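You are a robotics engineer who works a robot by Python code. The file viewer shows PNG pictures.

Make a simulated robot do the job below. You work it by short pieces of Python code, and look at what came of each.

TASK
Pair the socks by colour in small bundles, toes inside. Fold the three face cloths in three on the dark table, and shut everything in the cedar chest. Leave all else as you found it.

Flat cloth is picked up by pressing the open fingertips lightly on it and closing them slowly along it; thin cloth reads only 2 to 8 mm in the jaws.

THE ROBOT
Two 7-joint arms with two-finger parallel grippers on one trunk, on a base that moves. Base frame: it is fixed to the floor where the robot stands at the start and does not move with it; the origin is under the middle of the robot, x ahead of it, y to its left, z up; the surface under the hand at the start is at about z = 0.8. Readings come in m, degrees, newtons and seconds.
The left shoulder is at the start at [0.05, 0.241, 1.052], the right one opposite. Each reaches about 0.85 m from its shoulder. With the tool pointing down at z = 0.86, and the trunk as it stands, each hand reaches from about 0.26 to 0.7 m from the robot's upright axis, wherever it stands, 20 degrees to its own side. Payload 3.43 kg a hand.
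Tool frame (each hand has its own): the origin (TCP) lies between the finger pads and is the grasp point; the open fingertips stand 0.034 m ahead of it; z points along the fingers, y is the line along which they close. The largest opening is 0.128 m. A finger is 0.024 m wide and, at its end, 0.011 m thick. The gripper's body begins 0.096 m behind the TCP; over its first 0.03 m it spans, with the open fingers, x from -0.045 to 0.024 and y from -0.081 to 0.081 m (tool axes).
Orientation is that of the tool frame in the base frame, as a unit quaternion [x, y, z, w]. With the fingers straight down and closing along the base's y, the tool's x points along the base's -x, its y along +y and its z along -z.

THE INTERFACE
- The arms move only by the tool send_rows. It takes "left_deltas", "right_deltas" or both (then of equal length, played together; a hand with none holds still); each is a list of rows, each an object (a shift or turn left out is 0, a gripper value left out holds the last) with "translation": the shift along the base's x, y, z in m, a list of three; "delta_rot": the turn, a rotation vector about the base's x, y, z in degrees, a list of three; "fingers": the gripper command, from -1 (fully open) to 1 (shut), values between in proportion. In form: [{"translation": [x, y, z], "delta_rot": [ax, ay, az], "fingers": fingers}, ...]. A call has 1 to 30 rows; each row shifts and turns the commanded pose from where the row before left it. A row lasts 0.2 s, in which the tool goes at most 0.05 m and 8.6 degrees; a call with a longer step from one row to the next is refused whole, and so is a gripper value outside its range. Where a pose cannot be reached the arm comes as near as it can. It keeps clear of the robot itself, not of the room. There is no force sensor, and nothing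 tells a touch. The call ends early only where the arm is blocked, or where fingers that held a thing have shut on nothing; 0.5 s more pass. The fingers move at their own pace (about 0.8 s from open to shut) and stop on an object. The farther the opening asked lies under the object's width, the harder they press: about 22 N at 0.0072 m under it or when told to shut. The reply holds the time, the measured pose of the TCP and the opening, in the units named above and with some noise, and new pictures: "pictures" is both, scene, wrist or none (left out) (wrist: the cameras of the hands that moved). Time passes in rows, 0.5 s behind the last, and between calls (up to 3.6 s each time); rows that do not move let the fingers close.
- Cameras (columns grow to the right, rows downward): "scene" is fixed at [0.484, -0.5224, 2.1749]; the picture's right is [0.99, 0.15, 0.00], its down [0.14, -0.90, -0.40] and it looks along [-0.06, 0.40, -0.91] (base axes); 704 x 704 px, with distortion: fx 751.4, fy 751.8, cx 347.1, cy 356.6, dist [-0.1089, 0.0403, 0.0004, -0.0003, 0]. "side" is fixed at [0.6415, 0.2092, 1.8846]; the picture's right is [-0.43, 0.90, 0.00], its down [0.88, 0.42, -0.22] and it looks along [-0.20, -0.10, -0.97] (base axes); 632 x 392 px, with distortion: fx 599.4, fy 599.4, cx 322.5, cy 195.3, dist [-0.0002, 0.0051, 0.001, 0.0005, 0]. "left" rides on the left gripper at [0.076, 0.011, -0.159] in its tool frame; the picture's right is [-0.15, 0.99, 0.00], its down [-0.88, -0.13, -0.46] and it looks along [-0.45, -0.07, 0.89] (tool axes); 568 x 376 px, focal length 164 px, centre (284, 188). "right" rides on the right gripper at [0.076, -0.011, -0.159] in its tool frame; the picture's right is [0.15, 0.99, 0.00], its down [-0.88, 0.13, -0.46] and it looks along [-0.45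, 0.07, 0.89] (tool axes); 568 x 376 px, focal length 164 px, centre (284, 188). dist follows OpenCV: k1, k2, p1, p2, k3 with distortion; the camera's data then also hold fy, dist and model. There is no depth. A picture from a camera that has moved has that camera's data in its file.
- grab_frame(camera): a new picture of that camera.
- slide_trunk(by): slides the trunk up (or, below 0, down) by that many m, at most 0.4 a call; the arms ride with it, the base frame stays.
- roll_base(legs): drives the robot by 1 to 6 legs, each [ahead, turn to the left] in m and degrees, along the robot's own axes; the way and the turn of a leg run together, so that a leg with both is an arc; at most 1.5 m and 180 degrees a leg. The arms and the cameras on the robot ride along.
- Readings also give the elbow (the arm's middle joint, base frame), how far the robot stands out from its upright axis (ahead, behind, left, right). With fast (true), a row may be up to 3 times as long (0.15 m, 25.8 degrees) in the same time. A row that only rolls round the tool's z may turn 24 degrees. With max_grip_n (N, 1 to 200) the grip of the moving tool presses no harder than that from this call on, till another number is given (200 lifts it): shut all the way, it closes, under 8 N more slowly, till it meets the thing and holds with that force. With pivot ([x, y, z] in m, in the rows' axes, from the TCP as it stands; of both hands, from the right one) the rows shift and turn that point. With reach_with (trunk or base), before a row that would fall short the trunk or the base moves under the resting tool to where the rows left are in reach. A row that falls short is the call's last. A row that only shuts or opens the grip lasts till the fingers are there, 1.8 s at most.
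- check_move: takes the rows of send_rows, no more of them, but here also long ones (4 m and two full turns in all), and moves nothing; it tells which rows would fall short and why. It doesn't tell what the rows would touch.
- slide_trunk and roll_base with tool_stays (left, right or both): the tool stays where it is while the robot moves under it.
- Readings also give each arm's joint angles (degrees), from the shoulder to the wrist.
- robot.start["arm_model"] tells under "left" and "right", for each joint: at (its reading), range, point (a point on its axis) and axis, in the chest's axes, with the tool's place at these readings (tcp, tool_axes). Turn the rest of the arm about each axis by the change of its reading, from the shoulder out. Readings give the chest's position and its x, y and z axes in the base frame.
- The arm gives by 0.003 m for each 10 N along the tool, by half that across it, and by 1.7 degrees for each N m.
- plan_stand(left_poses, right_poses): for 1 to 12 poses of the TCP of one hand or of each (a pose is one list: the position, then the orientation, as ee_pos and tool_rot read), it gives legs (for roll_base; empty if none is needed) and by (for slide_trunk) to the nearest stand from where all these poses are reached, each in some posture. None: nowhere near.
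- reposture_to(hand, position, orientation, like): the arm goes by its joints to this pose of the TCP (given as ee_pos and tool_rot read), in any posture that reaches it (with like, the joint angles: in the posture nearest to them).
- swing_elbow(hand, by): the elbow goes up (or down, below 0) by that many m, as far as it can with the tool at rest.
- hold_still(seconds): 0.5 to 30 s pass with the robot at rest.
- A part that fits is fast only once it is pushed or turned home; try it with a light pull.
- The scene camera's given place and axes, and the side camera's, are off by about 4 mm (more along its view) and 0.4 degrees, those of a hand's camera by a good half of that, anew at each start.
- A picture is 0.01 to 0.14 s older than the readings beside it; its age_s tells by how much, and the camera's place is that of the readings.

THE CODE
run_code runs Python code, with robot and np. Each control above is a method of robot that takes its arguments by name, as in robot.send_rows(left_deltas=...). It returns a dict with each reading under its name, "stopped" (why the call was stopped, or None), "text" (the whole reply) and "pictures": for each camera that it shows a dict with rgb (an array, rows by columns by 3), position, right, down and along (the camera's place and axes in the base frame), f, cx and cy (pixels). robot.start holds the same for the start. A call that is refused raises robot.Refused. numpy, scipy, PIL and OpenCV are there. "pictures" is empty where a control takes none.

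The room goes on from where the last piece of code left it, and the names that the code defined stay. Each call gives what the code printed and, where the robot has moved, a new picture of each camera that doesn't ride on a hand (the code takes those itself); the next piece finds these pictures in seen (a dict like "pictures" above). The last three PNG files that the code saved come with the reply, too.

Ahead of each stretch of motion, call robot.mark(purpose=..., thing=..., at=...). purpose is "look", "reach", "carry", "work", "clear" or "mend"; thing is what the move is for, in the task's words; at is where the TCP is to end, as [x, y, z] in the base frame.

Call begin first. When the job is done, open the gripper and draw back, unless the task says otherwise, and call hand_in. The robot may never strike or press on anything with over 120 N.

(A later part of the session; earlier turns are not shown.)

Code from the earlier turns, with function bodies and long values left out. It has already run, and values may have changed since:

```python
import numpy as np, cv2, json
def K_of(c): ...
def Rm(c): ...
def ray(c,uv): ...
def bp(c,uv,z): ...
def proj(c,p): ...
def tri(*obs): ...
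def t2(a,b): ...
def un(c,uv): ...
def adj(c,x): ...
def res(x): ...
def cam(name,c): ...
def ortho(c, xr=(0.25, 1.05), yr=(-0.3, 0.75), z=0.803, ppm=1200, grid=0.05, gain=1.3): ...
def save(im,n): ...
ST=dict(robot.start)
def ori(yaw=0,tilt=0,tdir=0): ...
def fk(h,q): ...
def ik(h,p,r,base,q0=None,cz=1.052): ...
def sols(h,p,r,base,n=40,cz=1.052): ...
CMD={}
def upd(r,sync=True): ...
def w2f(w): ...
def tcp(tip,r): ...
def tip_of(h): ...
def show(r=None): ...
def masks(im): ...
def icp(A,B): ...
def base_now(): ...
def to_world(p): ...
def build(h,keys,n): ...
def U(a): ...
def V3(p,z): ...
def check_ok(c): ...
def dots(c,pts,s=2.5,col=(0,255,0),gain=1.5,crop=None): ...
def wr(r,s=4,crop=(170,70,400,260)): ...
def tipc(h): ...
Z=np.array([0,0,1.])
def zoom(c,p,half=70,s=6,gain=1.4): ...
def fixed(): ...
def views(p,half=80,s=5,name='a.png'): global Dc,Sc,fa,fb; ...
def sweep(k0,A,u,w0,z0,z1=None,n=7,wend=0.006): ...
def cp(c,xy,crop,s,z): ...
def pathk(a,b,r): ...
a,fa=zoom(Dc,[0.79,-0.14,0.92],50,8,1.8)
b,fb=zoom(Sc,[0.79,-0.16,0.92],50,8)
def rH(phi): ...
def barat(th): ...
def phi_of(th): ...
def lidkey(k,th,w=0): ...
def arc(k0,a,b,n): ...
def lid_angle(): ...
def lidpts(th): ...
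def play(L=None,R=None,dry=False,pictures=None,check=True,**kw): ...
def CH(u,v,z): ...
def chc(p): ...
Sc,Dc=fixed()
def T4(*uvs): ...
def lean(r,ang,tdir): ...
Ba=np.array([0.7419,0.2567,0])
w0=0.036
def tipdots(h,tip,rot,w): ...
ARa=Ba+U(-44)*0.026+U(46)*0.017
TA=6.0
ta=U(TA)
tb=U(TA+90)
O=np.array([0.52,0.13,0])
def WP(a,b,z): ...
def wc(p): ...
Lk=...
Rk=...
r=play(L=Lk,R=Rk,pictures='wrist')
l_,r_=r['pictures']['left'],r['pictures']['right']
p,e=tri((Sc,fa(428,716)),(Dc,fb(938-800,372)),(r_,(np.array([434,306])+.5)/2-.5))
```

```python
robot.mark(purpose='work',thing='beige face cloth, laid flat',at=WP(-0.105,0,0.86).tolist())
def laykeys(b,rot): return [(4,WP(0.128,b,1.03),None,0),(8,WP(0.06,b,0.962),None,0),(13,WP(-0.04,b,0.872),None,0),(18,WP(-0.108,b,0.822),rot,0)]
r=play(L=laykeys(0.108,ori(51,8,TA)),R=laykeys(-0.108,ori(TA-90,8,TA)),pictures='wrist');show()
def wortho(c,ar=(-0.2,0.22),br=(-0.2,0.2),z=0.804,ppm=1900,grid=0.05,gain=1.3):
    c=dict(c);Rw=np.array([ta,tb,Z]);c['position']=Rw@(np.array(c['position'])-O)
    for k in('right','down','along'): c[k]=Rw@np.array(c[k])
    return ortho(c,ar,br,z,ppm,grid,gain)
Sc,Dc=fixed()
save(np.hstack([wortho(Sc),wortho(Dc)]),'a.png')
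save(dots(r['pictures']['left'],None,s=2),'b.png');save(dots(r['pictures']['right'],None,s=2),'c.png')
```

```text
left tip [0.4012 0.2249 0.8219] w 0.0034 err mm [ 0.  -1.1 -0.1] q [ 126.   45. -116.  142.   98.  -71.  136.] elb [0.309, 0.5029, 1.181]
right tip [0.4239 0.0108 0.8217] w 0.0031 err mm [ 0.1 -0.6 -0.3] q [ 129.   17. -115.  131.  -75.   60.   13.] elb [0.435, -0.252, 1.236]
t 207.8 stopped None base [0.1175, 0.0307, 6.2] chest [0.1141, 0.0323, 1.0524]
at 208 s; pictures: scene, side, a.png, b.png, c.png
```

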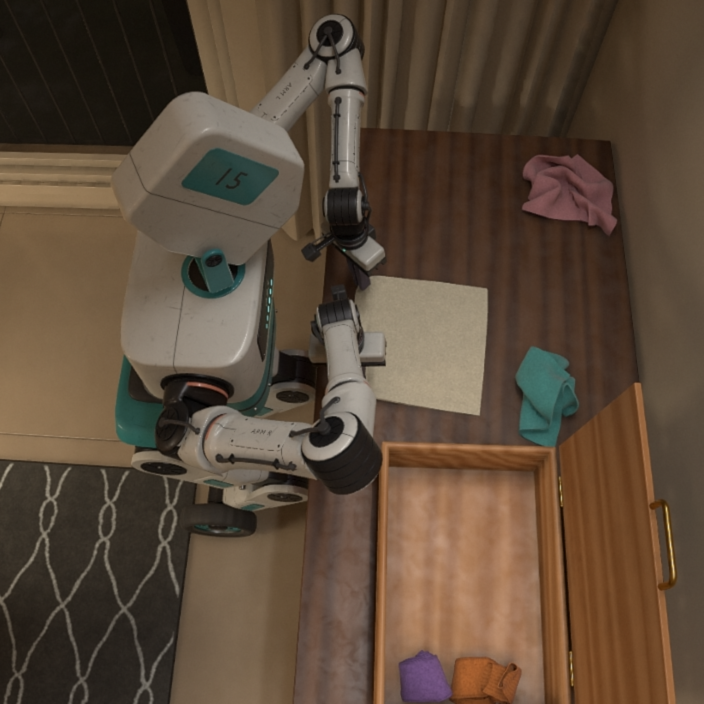

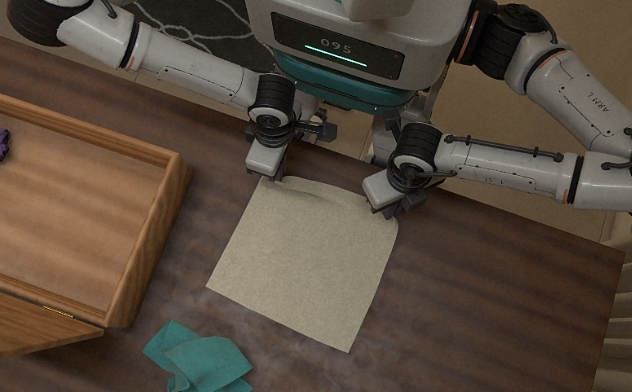

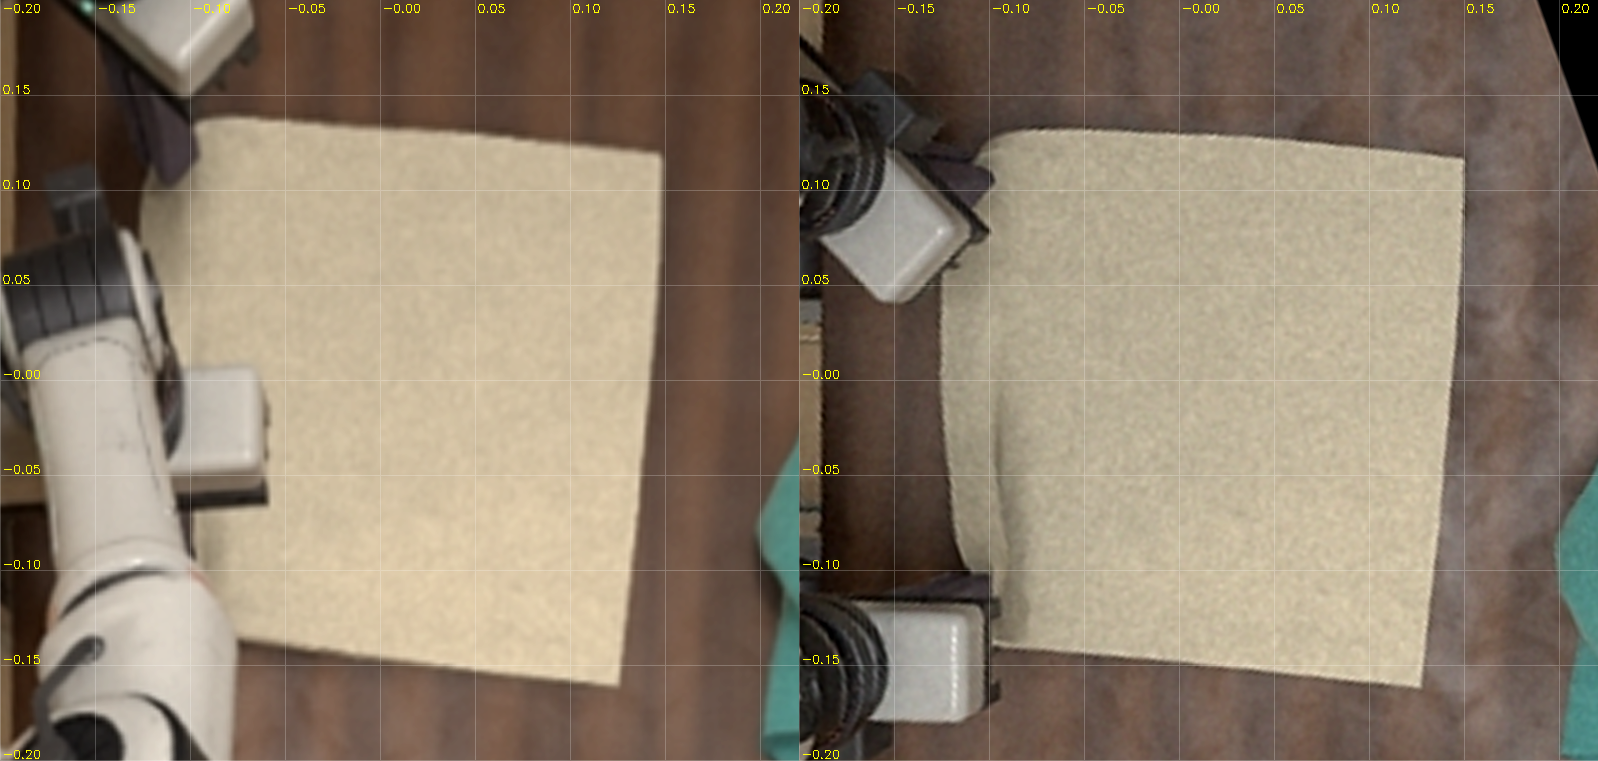

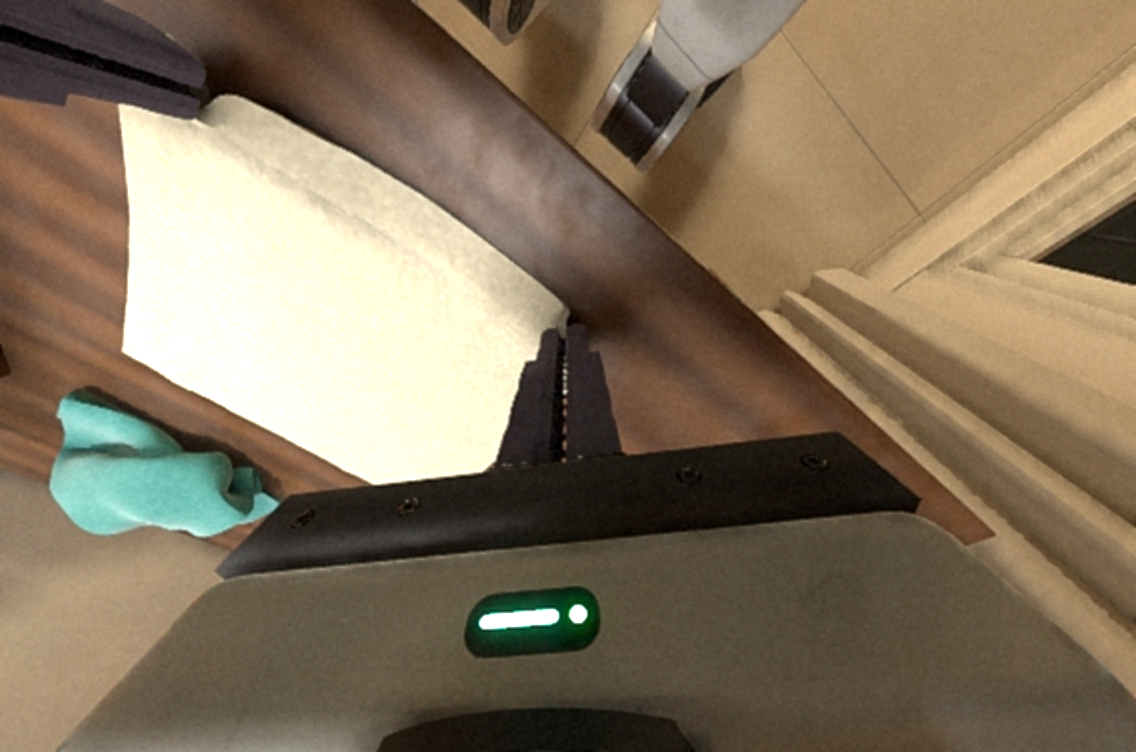

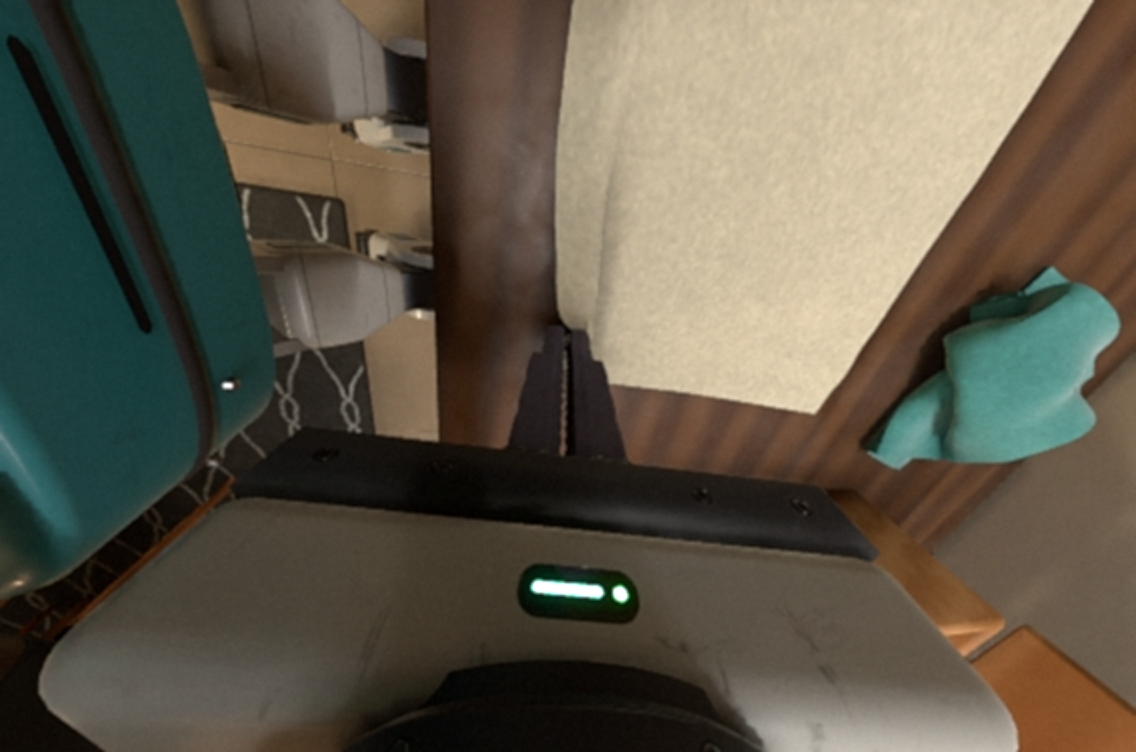

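```python
class Cl:
    def __init__(s,FL,FR):
        s.FL=WP(*FL,0);s.FR=WP(*FR,0);s.M=(s.FL+s.FR)/2;s.w=np.linalg.norm(s.FL-s.FR);s.e2=(s.FL-s.FR)/s.w;s.e1=np.array([s.e2[1],-s.e2[0],0]);s.ang=np.degrees(np.arctan2(s.e1[1],s.e1[0]))
    def P(s,d,b,z): return V3(s.M-s.e1*d+s.e2*b,z)
    def C(s,p): q=np.array(p)-s.M;return np.array([-q@s.e1,q@s.e2,p[2]])
cl=Cl((0.149,0.117),(0.127,-0.161));print(cl.ang,cl.w,cl.C(tipc('left')),cl.C(tipc('right')))
robot.mark(purpose='work',thing='beige face cloth, near third folded',at=cl.P(0.13,0,0.85).tolist())
def fold1(h,s_end,rot):
    s0,b,_=cl.C(tipc(h))
    return [(3,cl.P(s0-0.014,b,0.848),None,0),(7,cl.P((s0+s_end)/2,b,0.868),None,0),(11,cl.P(s_end+0.014,b,0.842),None,0),(14,cl.P(s_end,b,0.820),rot,0)]
r=play(L=fold1('left',0.126,ori(108,30,cl.ang+180)),R=fold1('right',0.144,ori(cl.ang-90,30,cl.ang+180)),pictures='wrist');show()
def cortho(c,z=0.806,ppm=2200,sr=(-0.30,0.06),br=(-0.18,0.18),gain=1.2,grid=0.02):
    c=dict(c);Rw=np.array([cl.e1,cl.e2,Z]);c['position']=Rw@(np.array(c['position'])-cl.M)
    for k in('right','down','along'): c[k]=Rw@np.array(c[k])
    return ortho(c,sr,br,z,ppm,grid,gain)
Sc,Dc=fixed()
save(np.hstack([cortho(Sc),cortho(Dc)]),'a.png')
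save(dots(r['pictures']['left'],None,s=2,gain=1.1),'b.png');save(dots(r['pictures']['right'],None,s=2,gain=1.2),'c.png')
```

```text
1.4752315271658023 0.2788691449407768 [0.2555 0.1102 0.822 ] [ 0.2384 -0.1051  0.822 ]
left tip [0.531  0.2278 0.8205] w 0.0034 err mm [ 0.2 -1.7  0.6] q [ 107.   18. -121.   68.  133.  -98.  142.] elb [0.419, 0.386, 1.13]
right tip [0.5182 0.0131 0.8207] w 0.0031 err mm [-0.2 -0.5  0.8] q [ 104.   14. -113.   73.  -45.   93.  -34.] elb [0.491, -0.227, 1.121]
t 211.1 stopped None base [0.1175, 0.0307, 6.2] chest [0.1138, 0.0323, 1.0521]
at 211 s; pictures: scene, side, a.png, b.png, c.png
```

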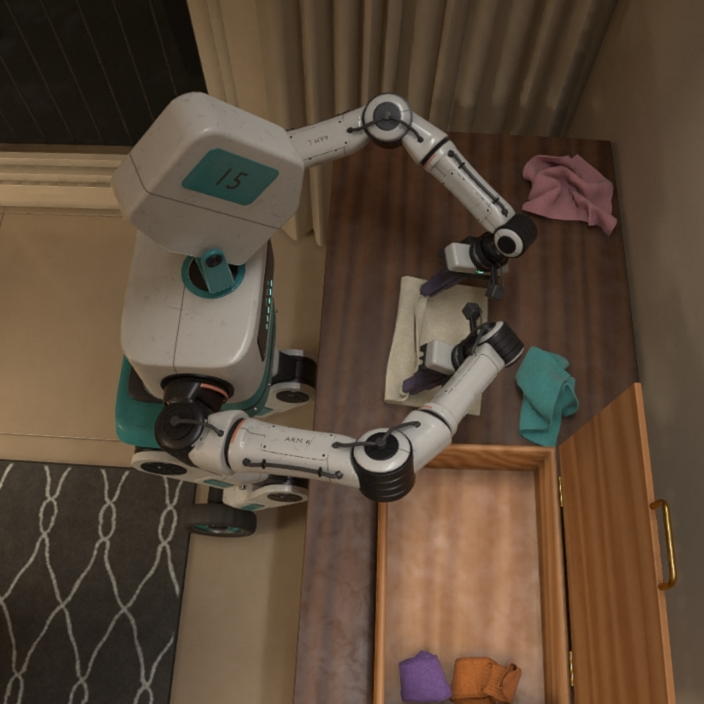

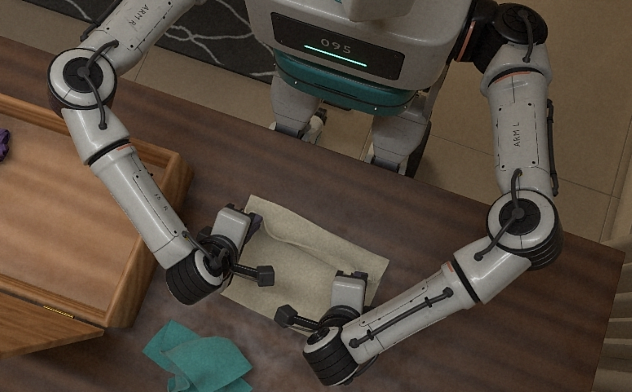

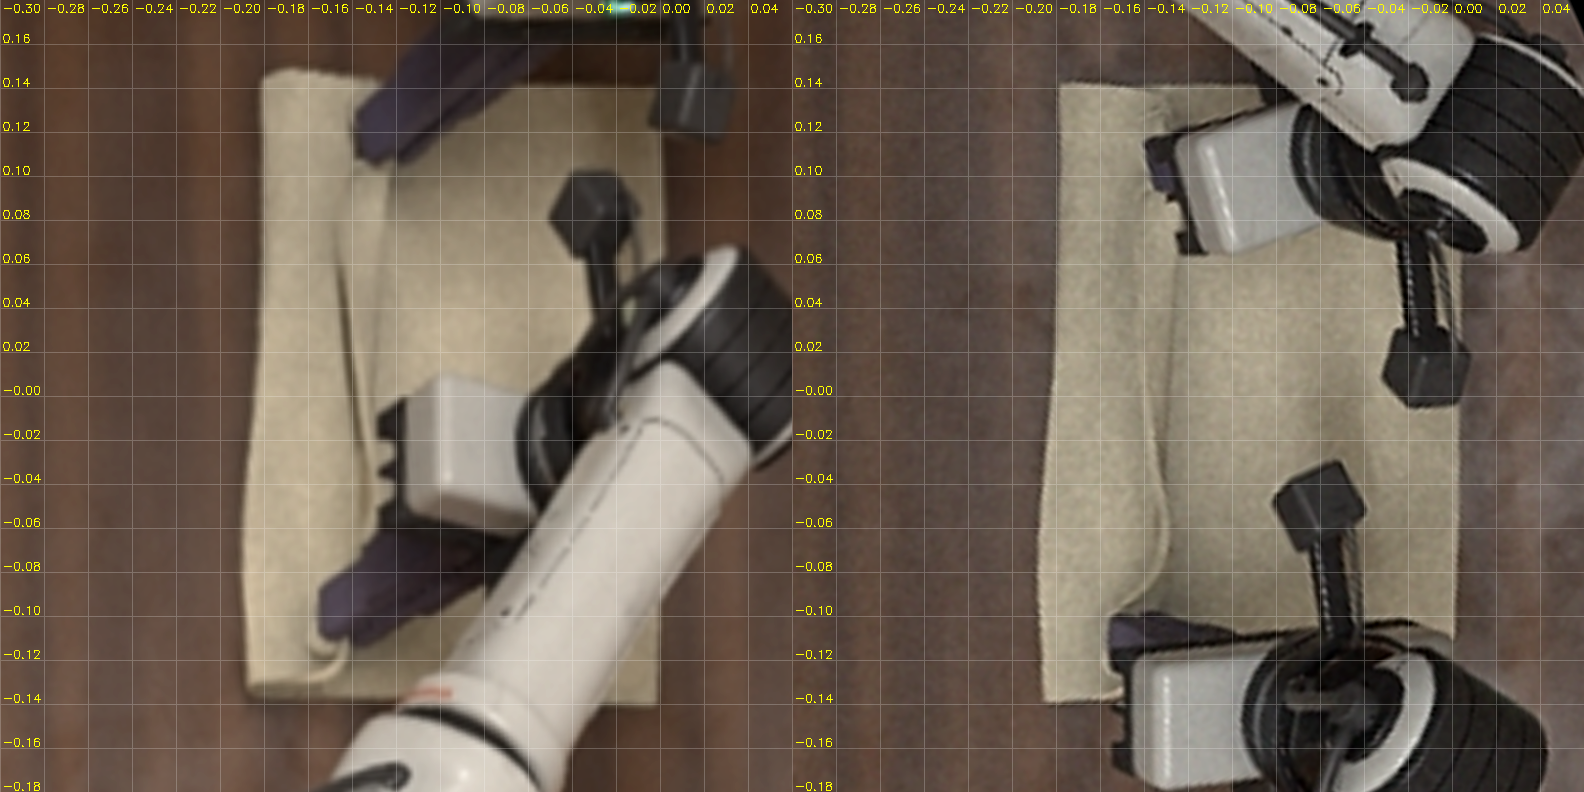

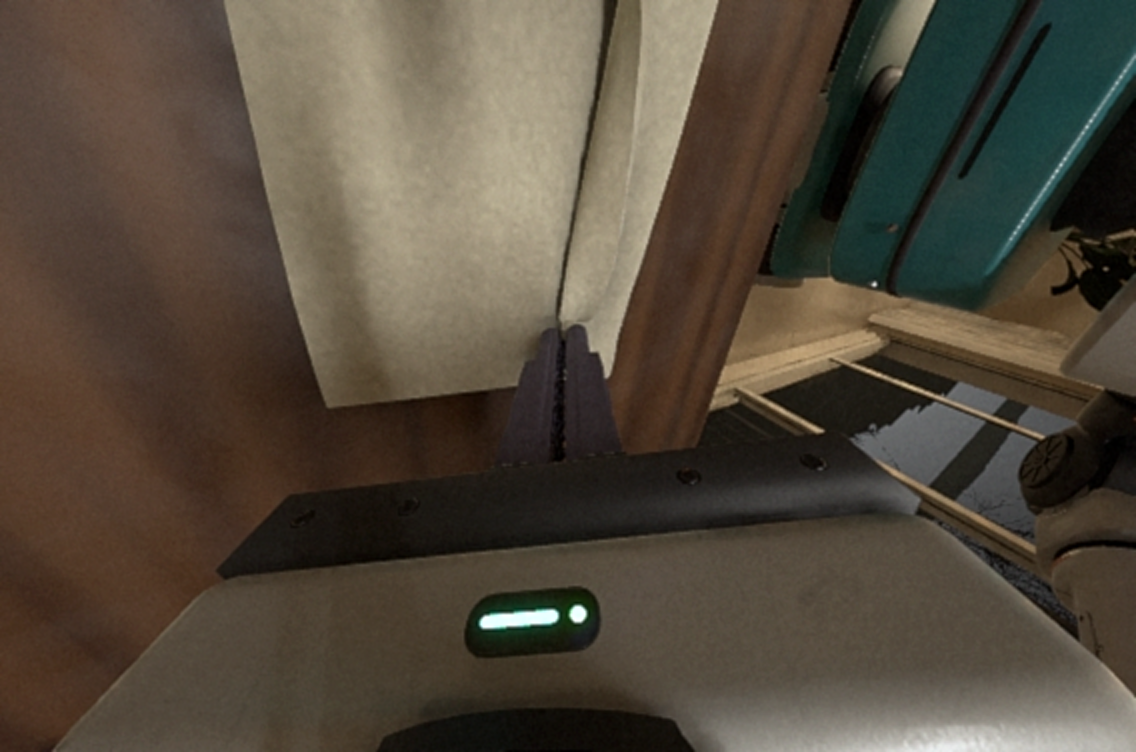

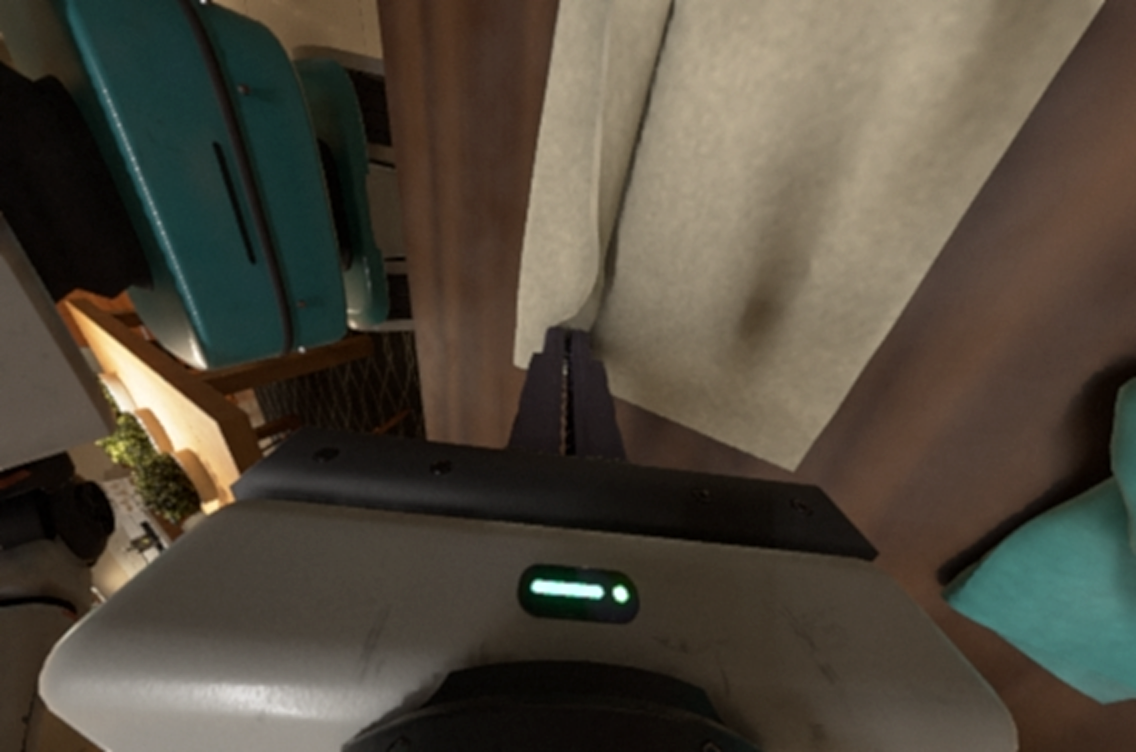

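```python
def letgo(h,g,w=0.022,fwd=None,k0=2,n_out=4,dist=0.036):
    """lower to g, open with the lower finger at rest, draw out along the fingers"""
    rr=CMD[h][1];back=-rr.apply([0,0,1]);y=rr.apply([0,1,0]);up=y if y[2]>0 else -y
    return [(k0,g,rr,0),(k0+1,g+up*0.002,None,0.012),(k0+3,g+up*w*0.4,None,w),(k0+3+n_out,g+up*w*0.4+back*dist+(0 if fwd is None else fwd),rr,w)]
w0=0.032;bF=0.119
rFL=ori(cl.ang+90,5,cl.ang+180);rFR=ori(cl.ang-90,5,cl.ang+180)
robot.mark(purpose='reach',thing='beige face cloth, far corners',at=cl.P(0.015,0,0.835).tolist())
Lk=letgo('left',cl.P(0.130,0.108,0.817),fwd=cl.e1*0.012)+[(16,cl.P(0.013,bF,0.832),rFL,w0)]
Rk=letgo('right',cl.P(0.143,-0.103,0.817),fwd=cl.e1*0.012)+[(16,cl.P(0.013,-bF,0.832),rFR,w0)]
r=play(L=Lk,R=Rk,pictures='wrist');show()
Sc,Dc=fixed()
save(np.hstack([cortho(Sc),cortho(Dc)]),'a.png')
save(np.hstack([cortho(r['pictures']['left'],gain=1),cortho(r['pictures']['right'])]),'b.png')
```

```text
left tip [0.6437 0.2395 0.8325] w 0.0306 err mm [ 0.4 -1.5  0.5] q [ 111.   19. -119.   66.  120.  -83.  124.] elb [0.412, 0.39, 1.149]
right tip [0.6496 0.0033 0.8322] w 0.032 err mm [0.1 0.1 0.2] q [ 110.   13. -116.   68.  -60.   82.  -39.] elb [0.484, -0.224, 1.148]
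t 214.5 stopped None base [0.1175, 0.0307, 6.2] chest [0.1139, 0.0325, 1.0532]
at 215 s; pictures: scene, side, a.png, b.png
```

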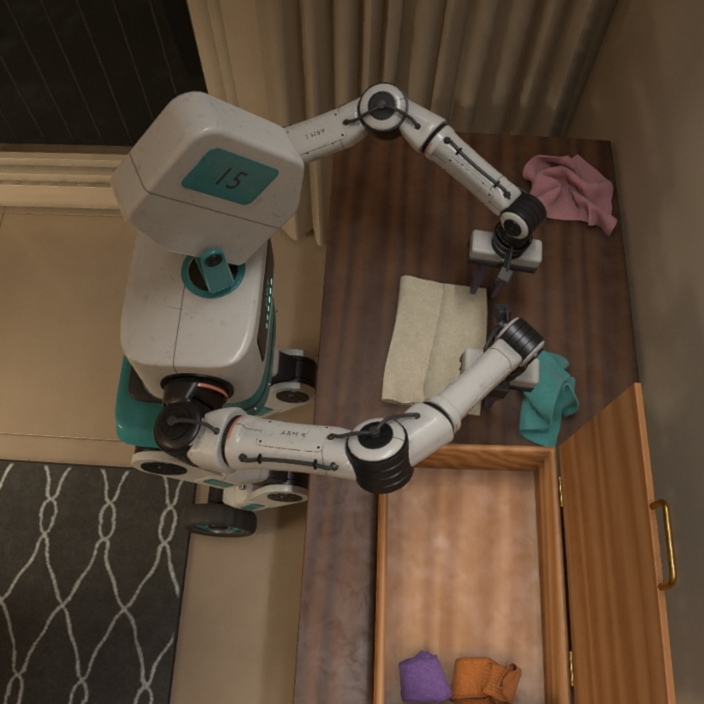

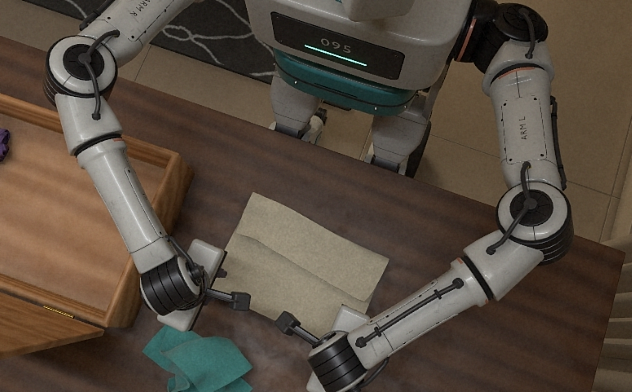

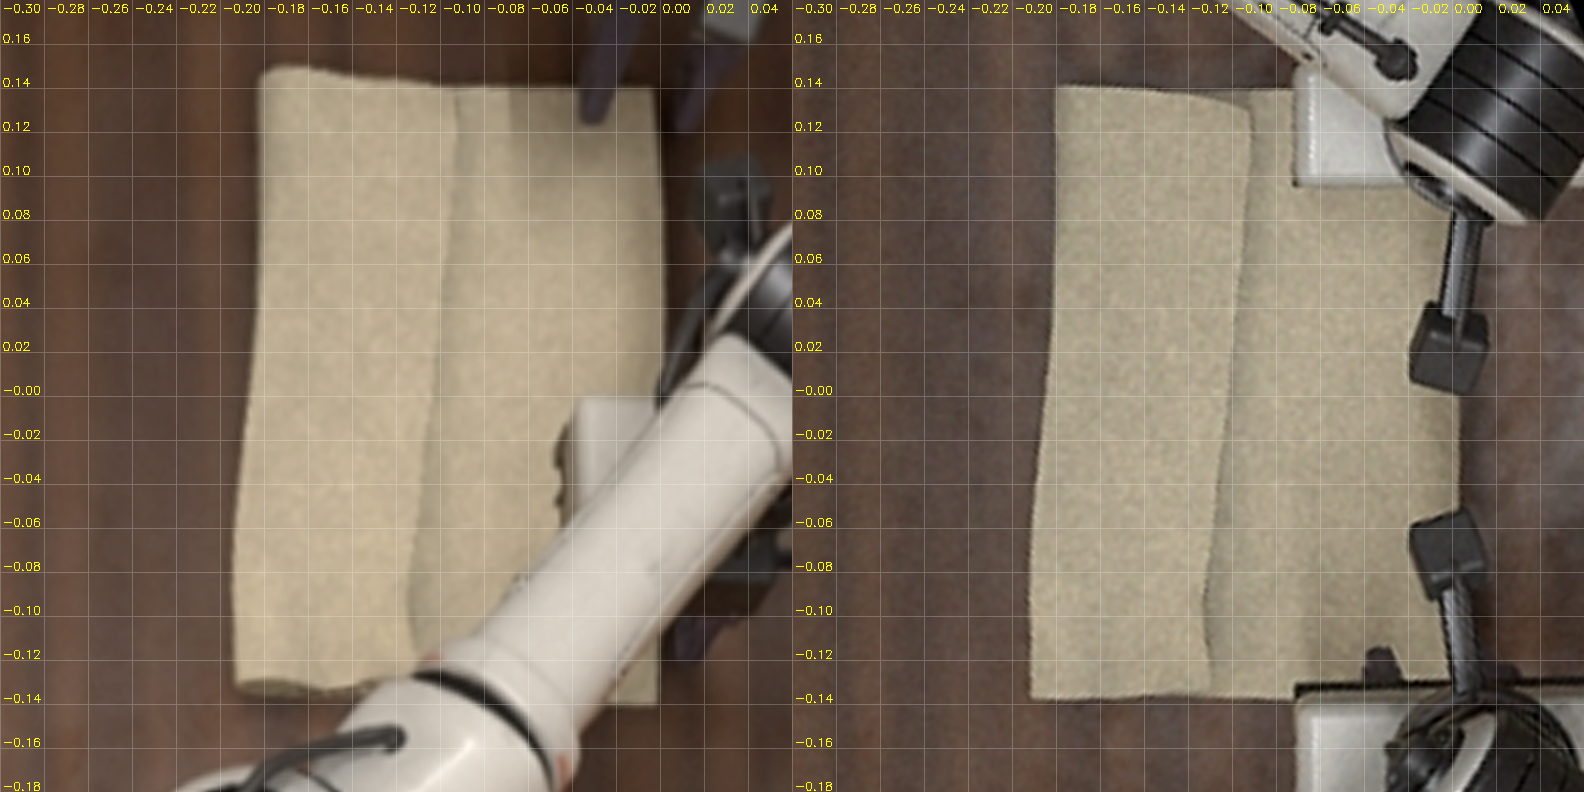

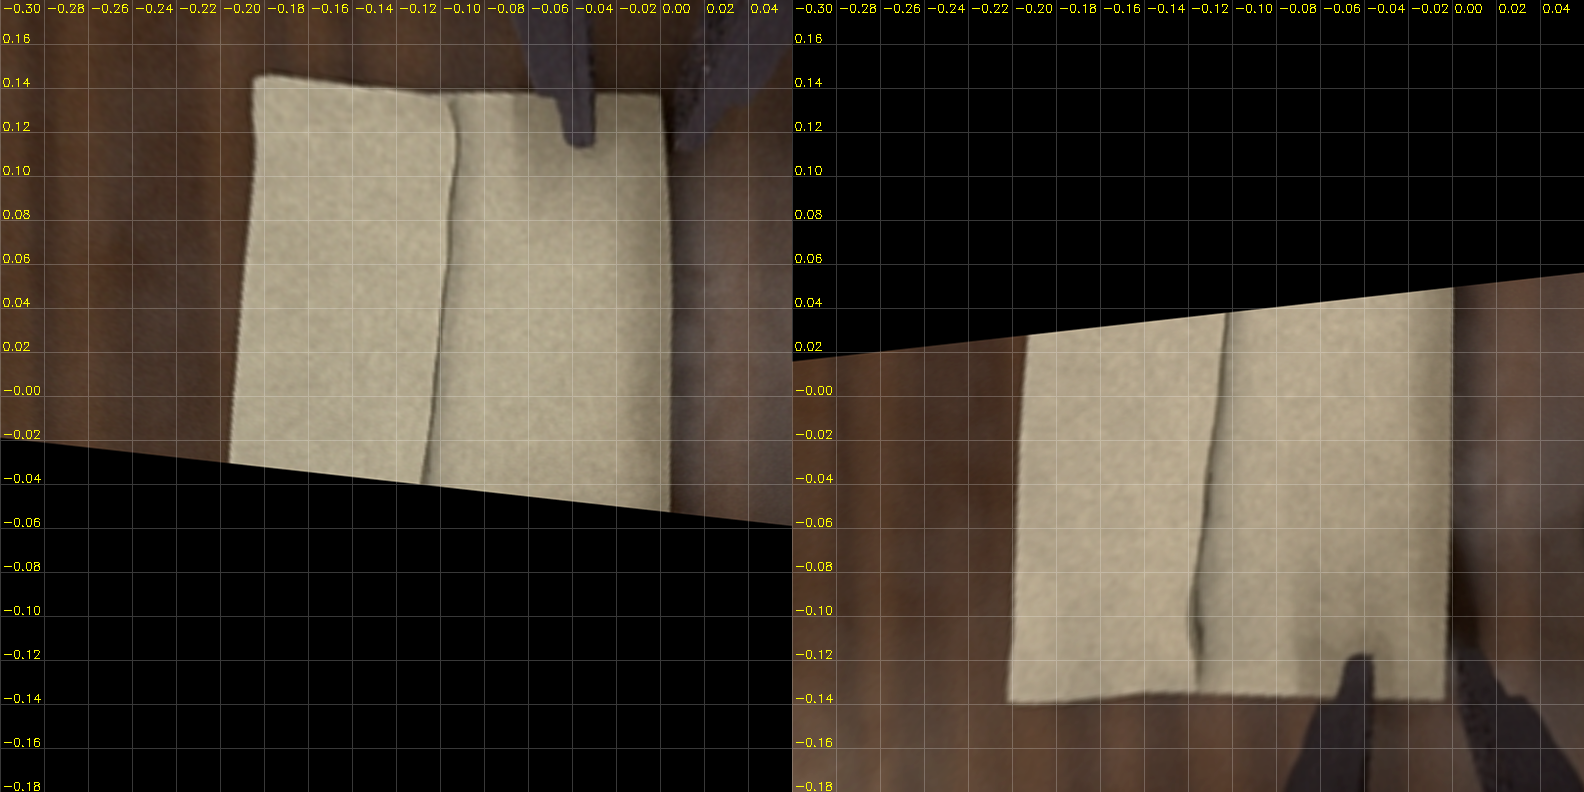

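```python
def pinch2(AL,AR,u,w0,z0=0.8006,z1=0.8014,k=3):
    uL,uR=(u,u) if np.ndim(u)==1 else u
    return dict(L=[(k,V3(AL+uL*w0/2,z0),None,w0)]+sweep(k,AL,uL,w0,z0,z1,n=5,wend=0.005),R=[(k,V3(AR+uR*w0/2,z0),None,w0)]+sweep(k,AR,uR,w0,z0,z1,n=5,wend=0.005))
r=play(**pinch2(cl.P(0.030,bF,0),cl.P(0.031,-bF,0),cl.e1,w0),pictures='wrist');show();a_=wr(r,3.5,(170,100,400,230))
assert min(ST['left_width'],ST['right_width'])>0.0015
robot.mark(purpose='work',thing='beige face cloth, far third folded',at=cl.P(0.15,0,0.855).tolist())
def fold2(h,s_end,rot):
    s0,b,_=cl.C(tipc(h))
    return [(3,cl.P(s0+0.014,b,0.842),None,0),(7,cl.P((s0+s_end)/2,b,0.868),None,0),(11,cl.P(s_end-0.014,b,0.846),None,0),(14,cl.P(s_end,b,0.826),rot,0)]
r=play(L=fold2('left',0.138,ori(cl.ang+90,22,cl.ang)),R=fold2('right',0.156,ori(cl.ang-90,22,cl.ang)),pictures='wrist');show()
Sc,Dc=fixed()
save(np.hstack([cortho(Sc,z=.812),cortho(Dc,z=.812)]),'a.png');save(np.vstack([a_,wr(r,3.5,(170,70,400,230))]),'b.png')
```

```text
left tip [0.6306 0.2393 0.8034] w 0.0065 err mm [ 1.4 -1.4  2. ] q [ 110.   21. -121.   72.  119.  -78.  127.] elb [0.409, 0.4, 1.143]
right tip [0.6347 0.0026 0.803 ] w 0.0065 err mm [ 0.5 -0.2  1.6] q [ 109.   14. -118.   74.  -60.   78.  -35.] elb [0.484, -0.231, 1.143]
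t 217.4 stopped None base [0.1175, 0.0307, 6.2] chest [0.1138, 0.0323, 1.0514]
left tip [0.519  0.2373 0.8269] w 0.0065 err mm [ 0.4 -0.5  0.9] q [ 114.   48. -110.  132.   78.  -74.  172.] elb [0.321, 0.514, 1.136]
right tip [ 0.5072 -0.001   0.8262] w 0.0065 err mm [ 0.6 -0.4  0.2] q [ 132.   16. -122.  130.  -90.   60.   22.] elb [0.426, -0.25, 1.247]
t 220.9 stopped None base [0.1175, 0.0306, 6.2] chest [0.1141, 0.0325, 1.0524]
at 221 s; pictures: scene, side, a.png, b.png
```

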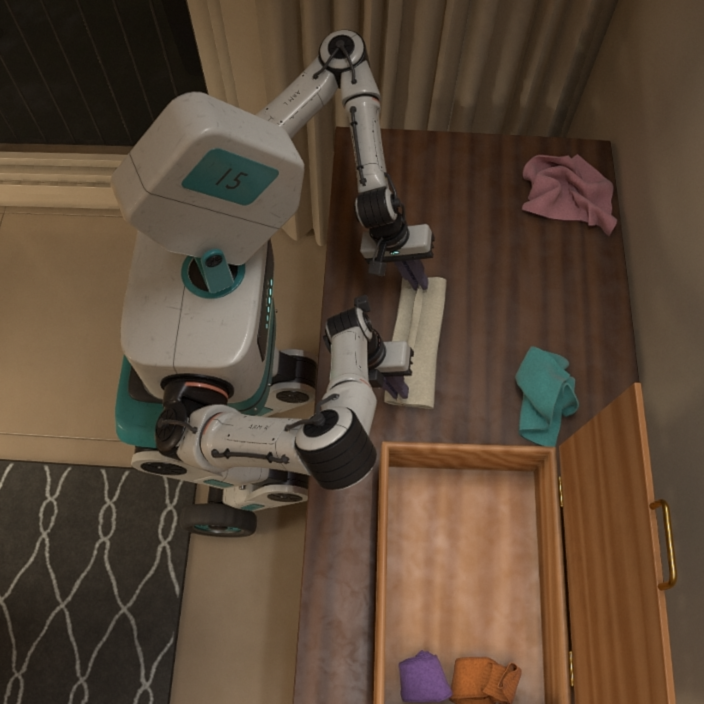

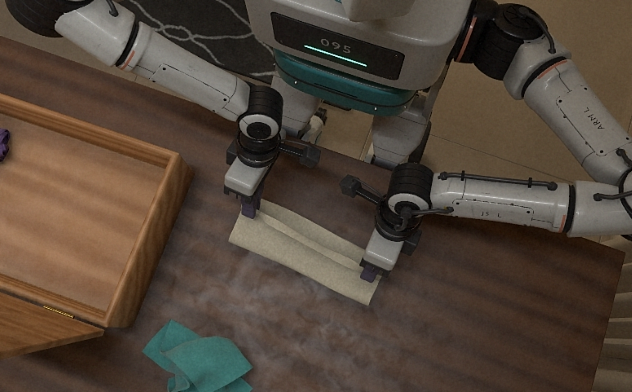

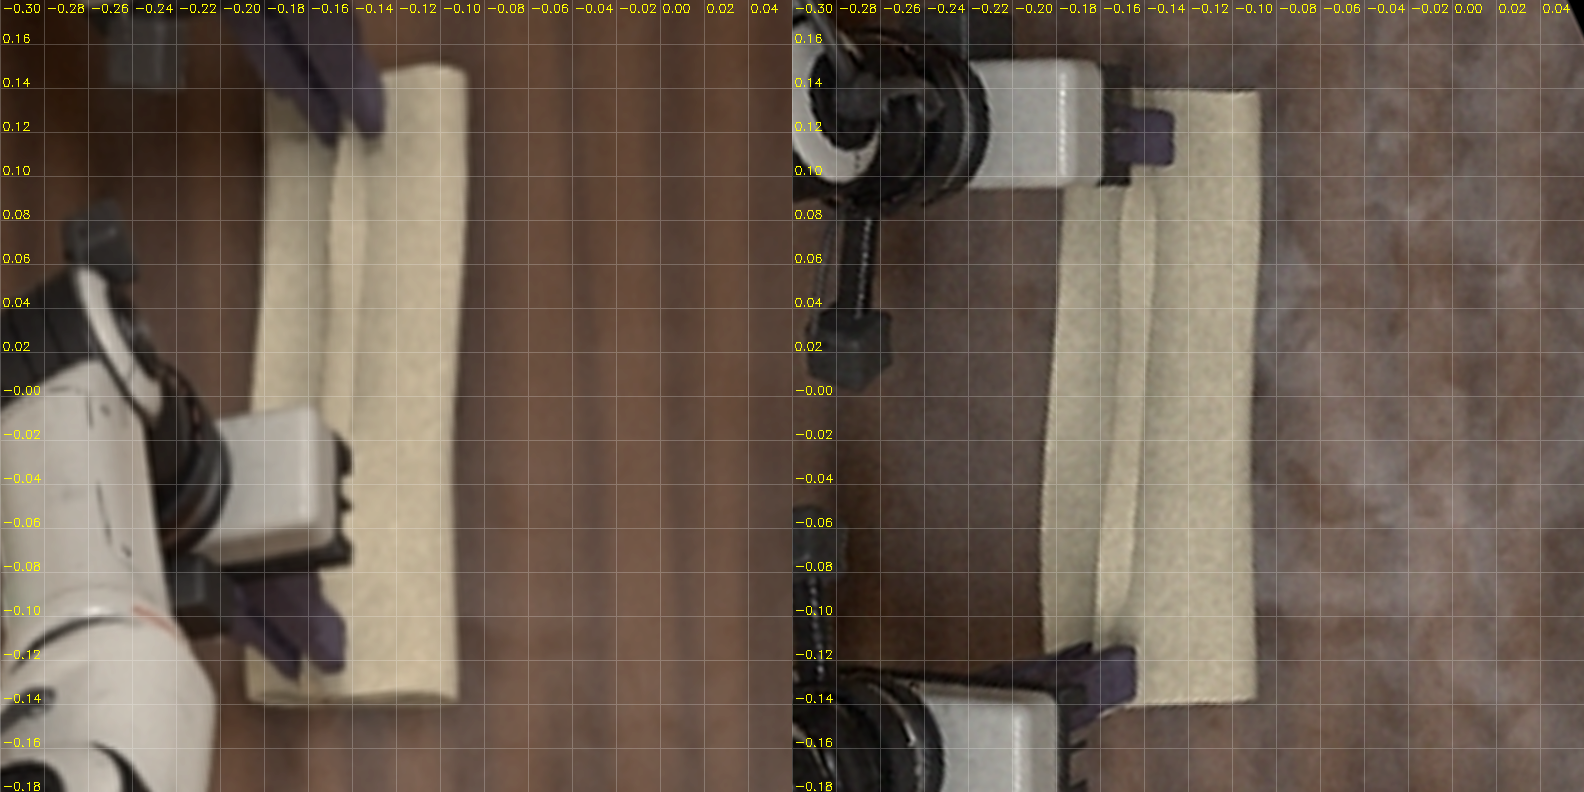

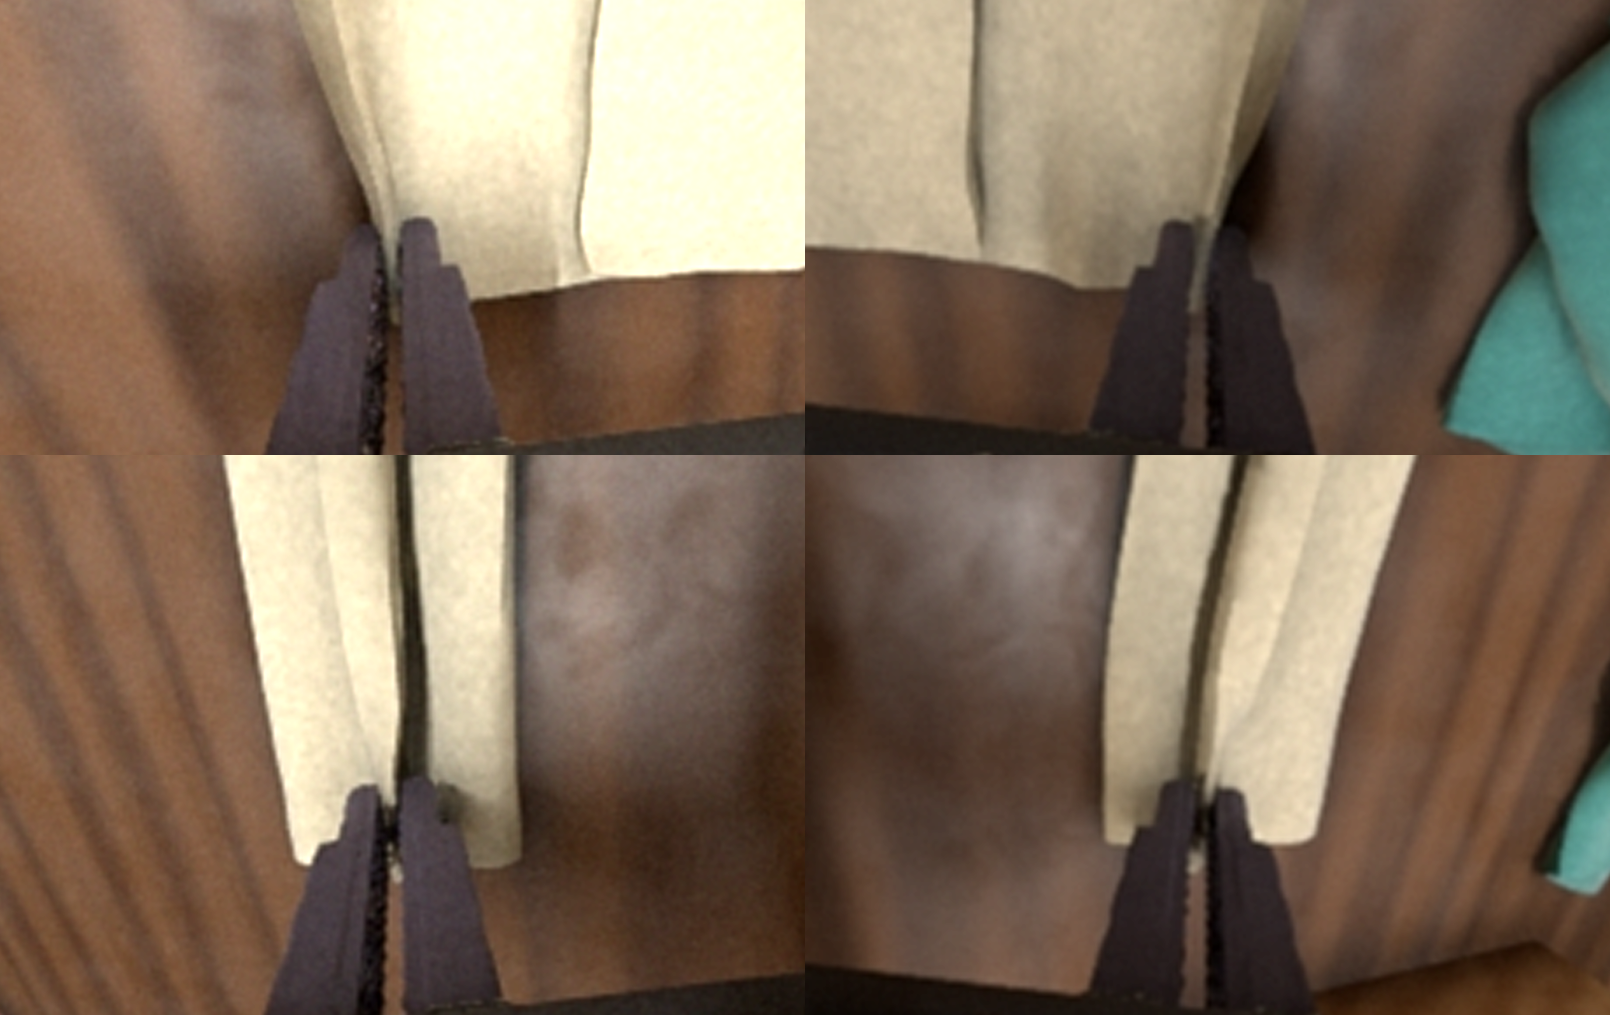

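```python
w0=0.042;TX=13
def endrot(h,tx=TX,ty=12,ang=None):
    ang=cl.ang if ang is None else ang
    return lean(ori(ang if h=='left' else ang-180,tx,ang),ty,ang-90 if h=='left' else ang+90)
robot.mark(purpose='reach',thing='beige face cloth, ends of the folded strip',at=cl.P(0.135,0,0.84).tolist())
rl=CMD['left'][1]
Lk=letgo('left',cl.P(0.139,0.118,0.824),fwd=-cl.e1*0.008)
Lk[-1]=(Lk[-1][0],Lk[-1][1],ori(cl.ang+82,20,cl.ang),Lk[-1][3])
Lk+=[(20,cl.P(0.133,0.124,0.855),endrot('left'),w0)]
Rk=letgo('right',cl.P(0.156,-0.118,0.824),fwd=-cl.e1*0.008)+[(20,cl.P(0.139,-0.124,0.855),endrot('right'),w0)]
r=play(L=Lk,R=Rk,pictures='wrist');show()
Sc,Dc=fixed()
save(np.hstack([cortho(Sc,z=.812),cortho(Dc,z=.812)]),'a.png')
save(np.hstack([dots(r['pictures'][h],None,s=2.6,crop=(130,0,440,240),gain=1.1) for h in('left','right')]),'b.png')
```

```text
left tip [0.5234 0.2414 0.856 ] w 0.0415 err mm [ 0.  -1.6  1. ] q [ 113.   56. -105.  122.   98.  -70.   62.] elb [0.2879, 0.54, 1.123]
right tip [ 0.5244 -0.0057  0.8552] w 0.0405 err mm [ 0.6 -0.7  0.2] q [ 136.   31. -127.  125.  -75.   49.   88.] elb [0.402, -0.326, 1.241]
t 225.8 stopped None base [0.1175, 0.0307, 6.2] chest [0.114, 0.0324, 1.0521]
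at 226 s; pictures: scene, side, a.png, b.png
```

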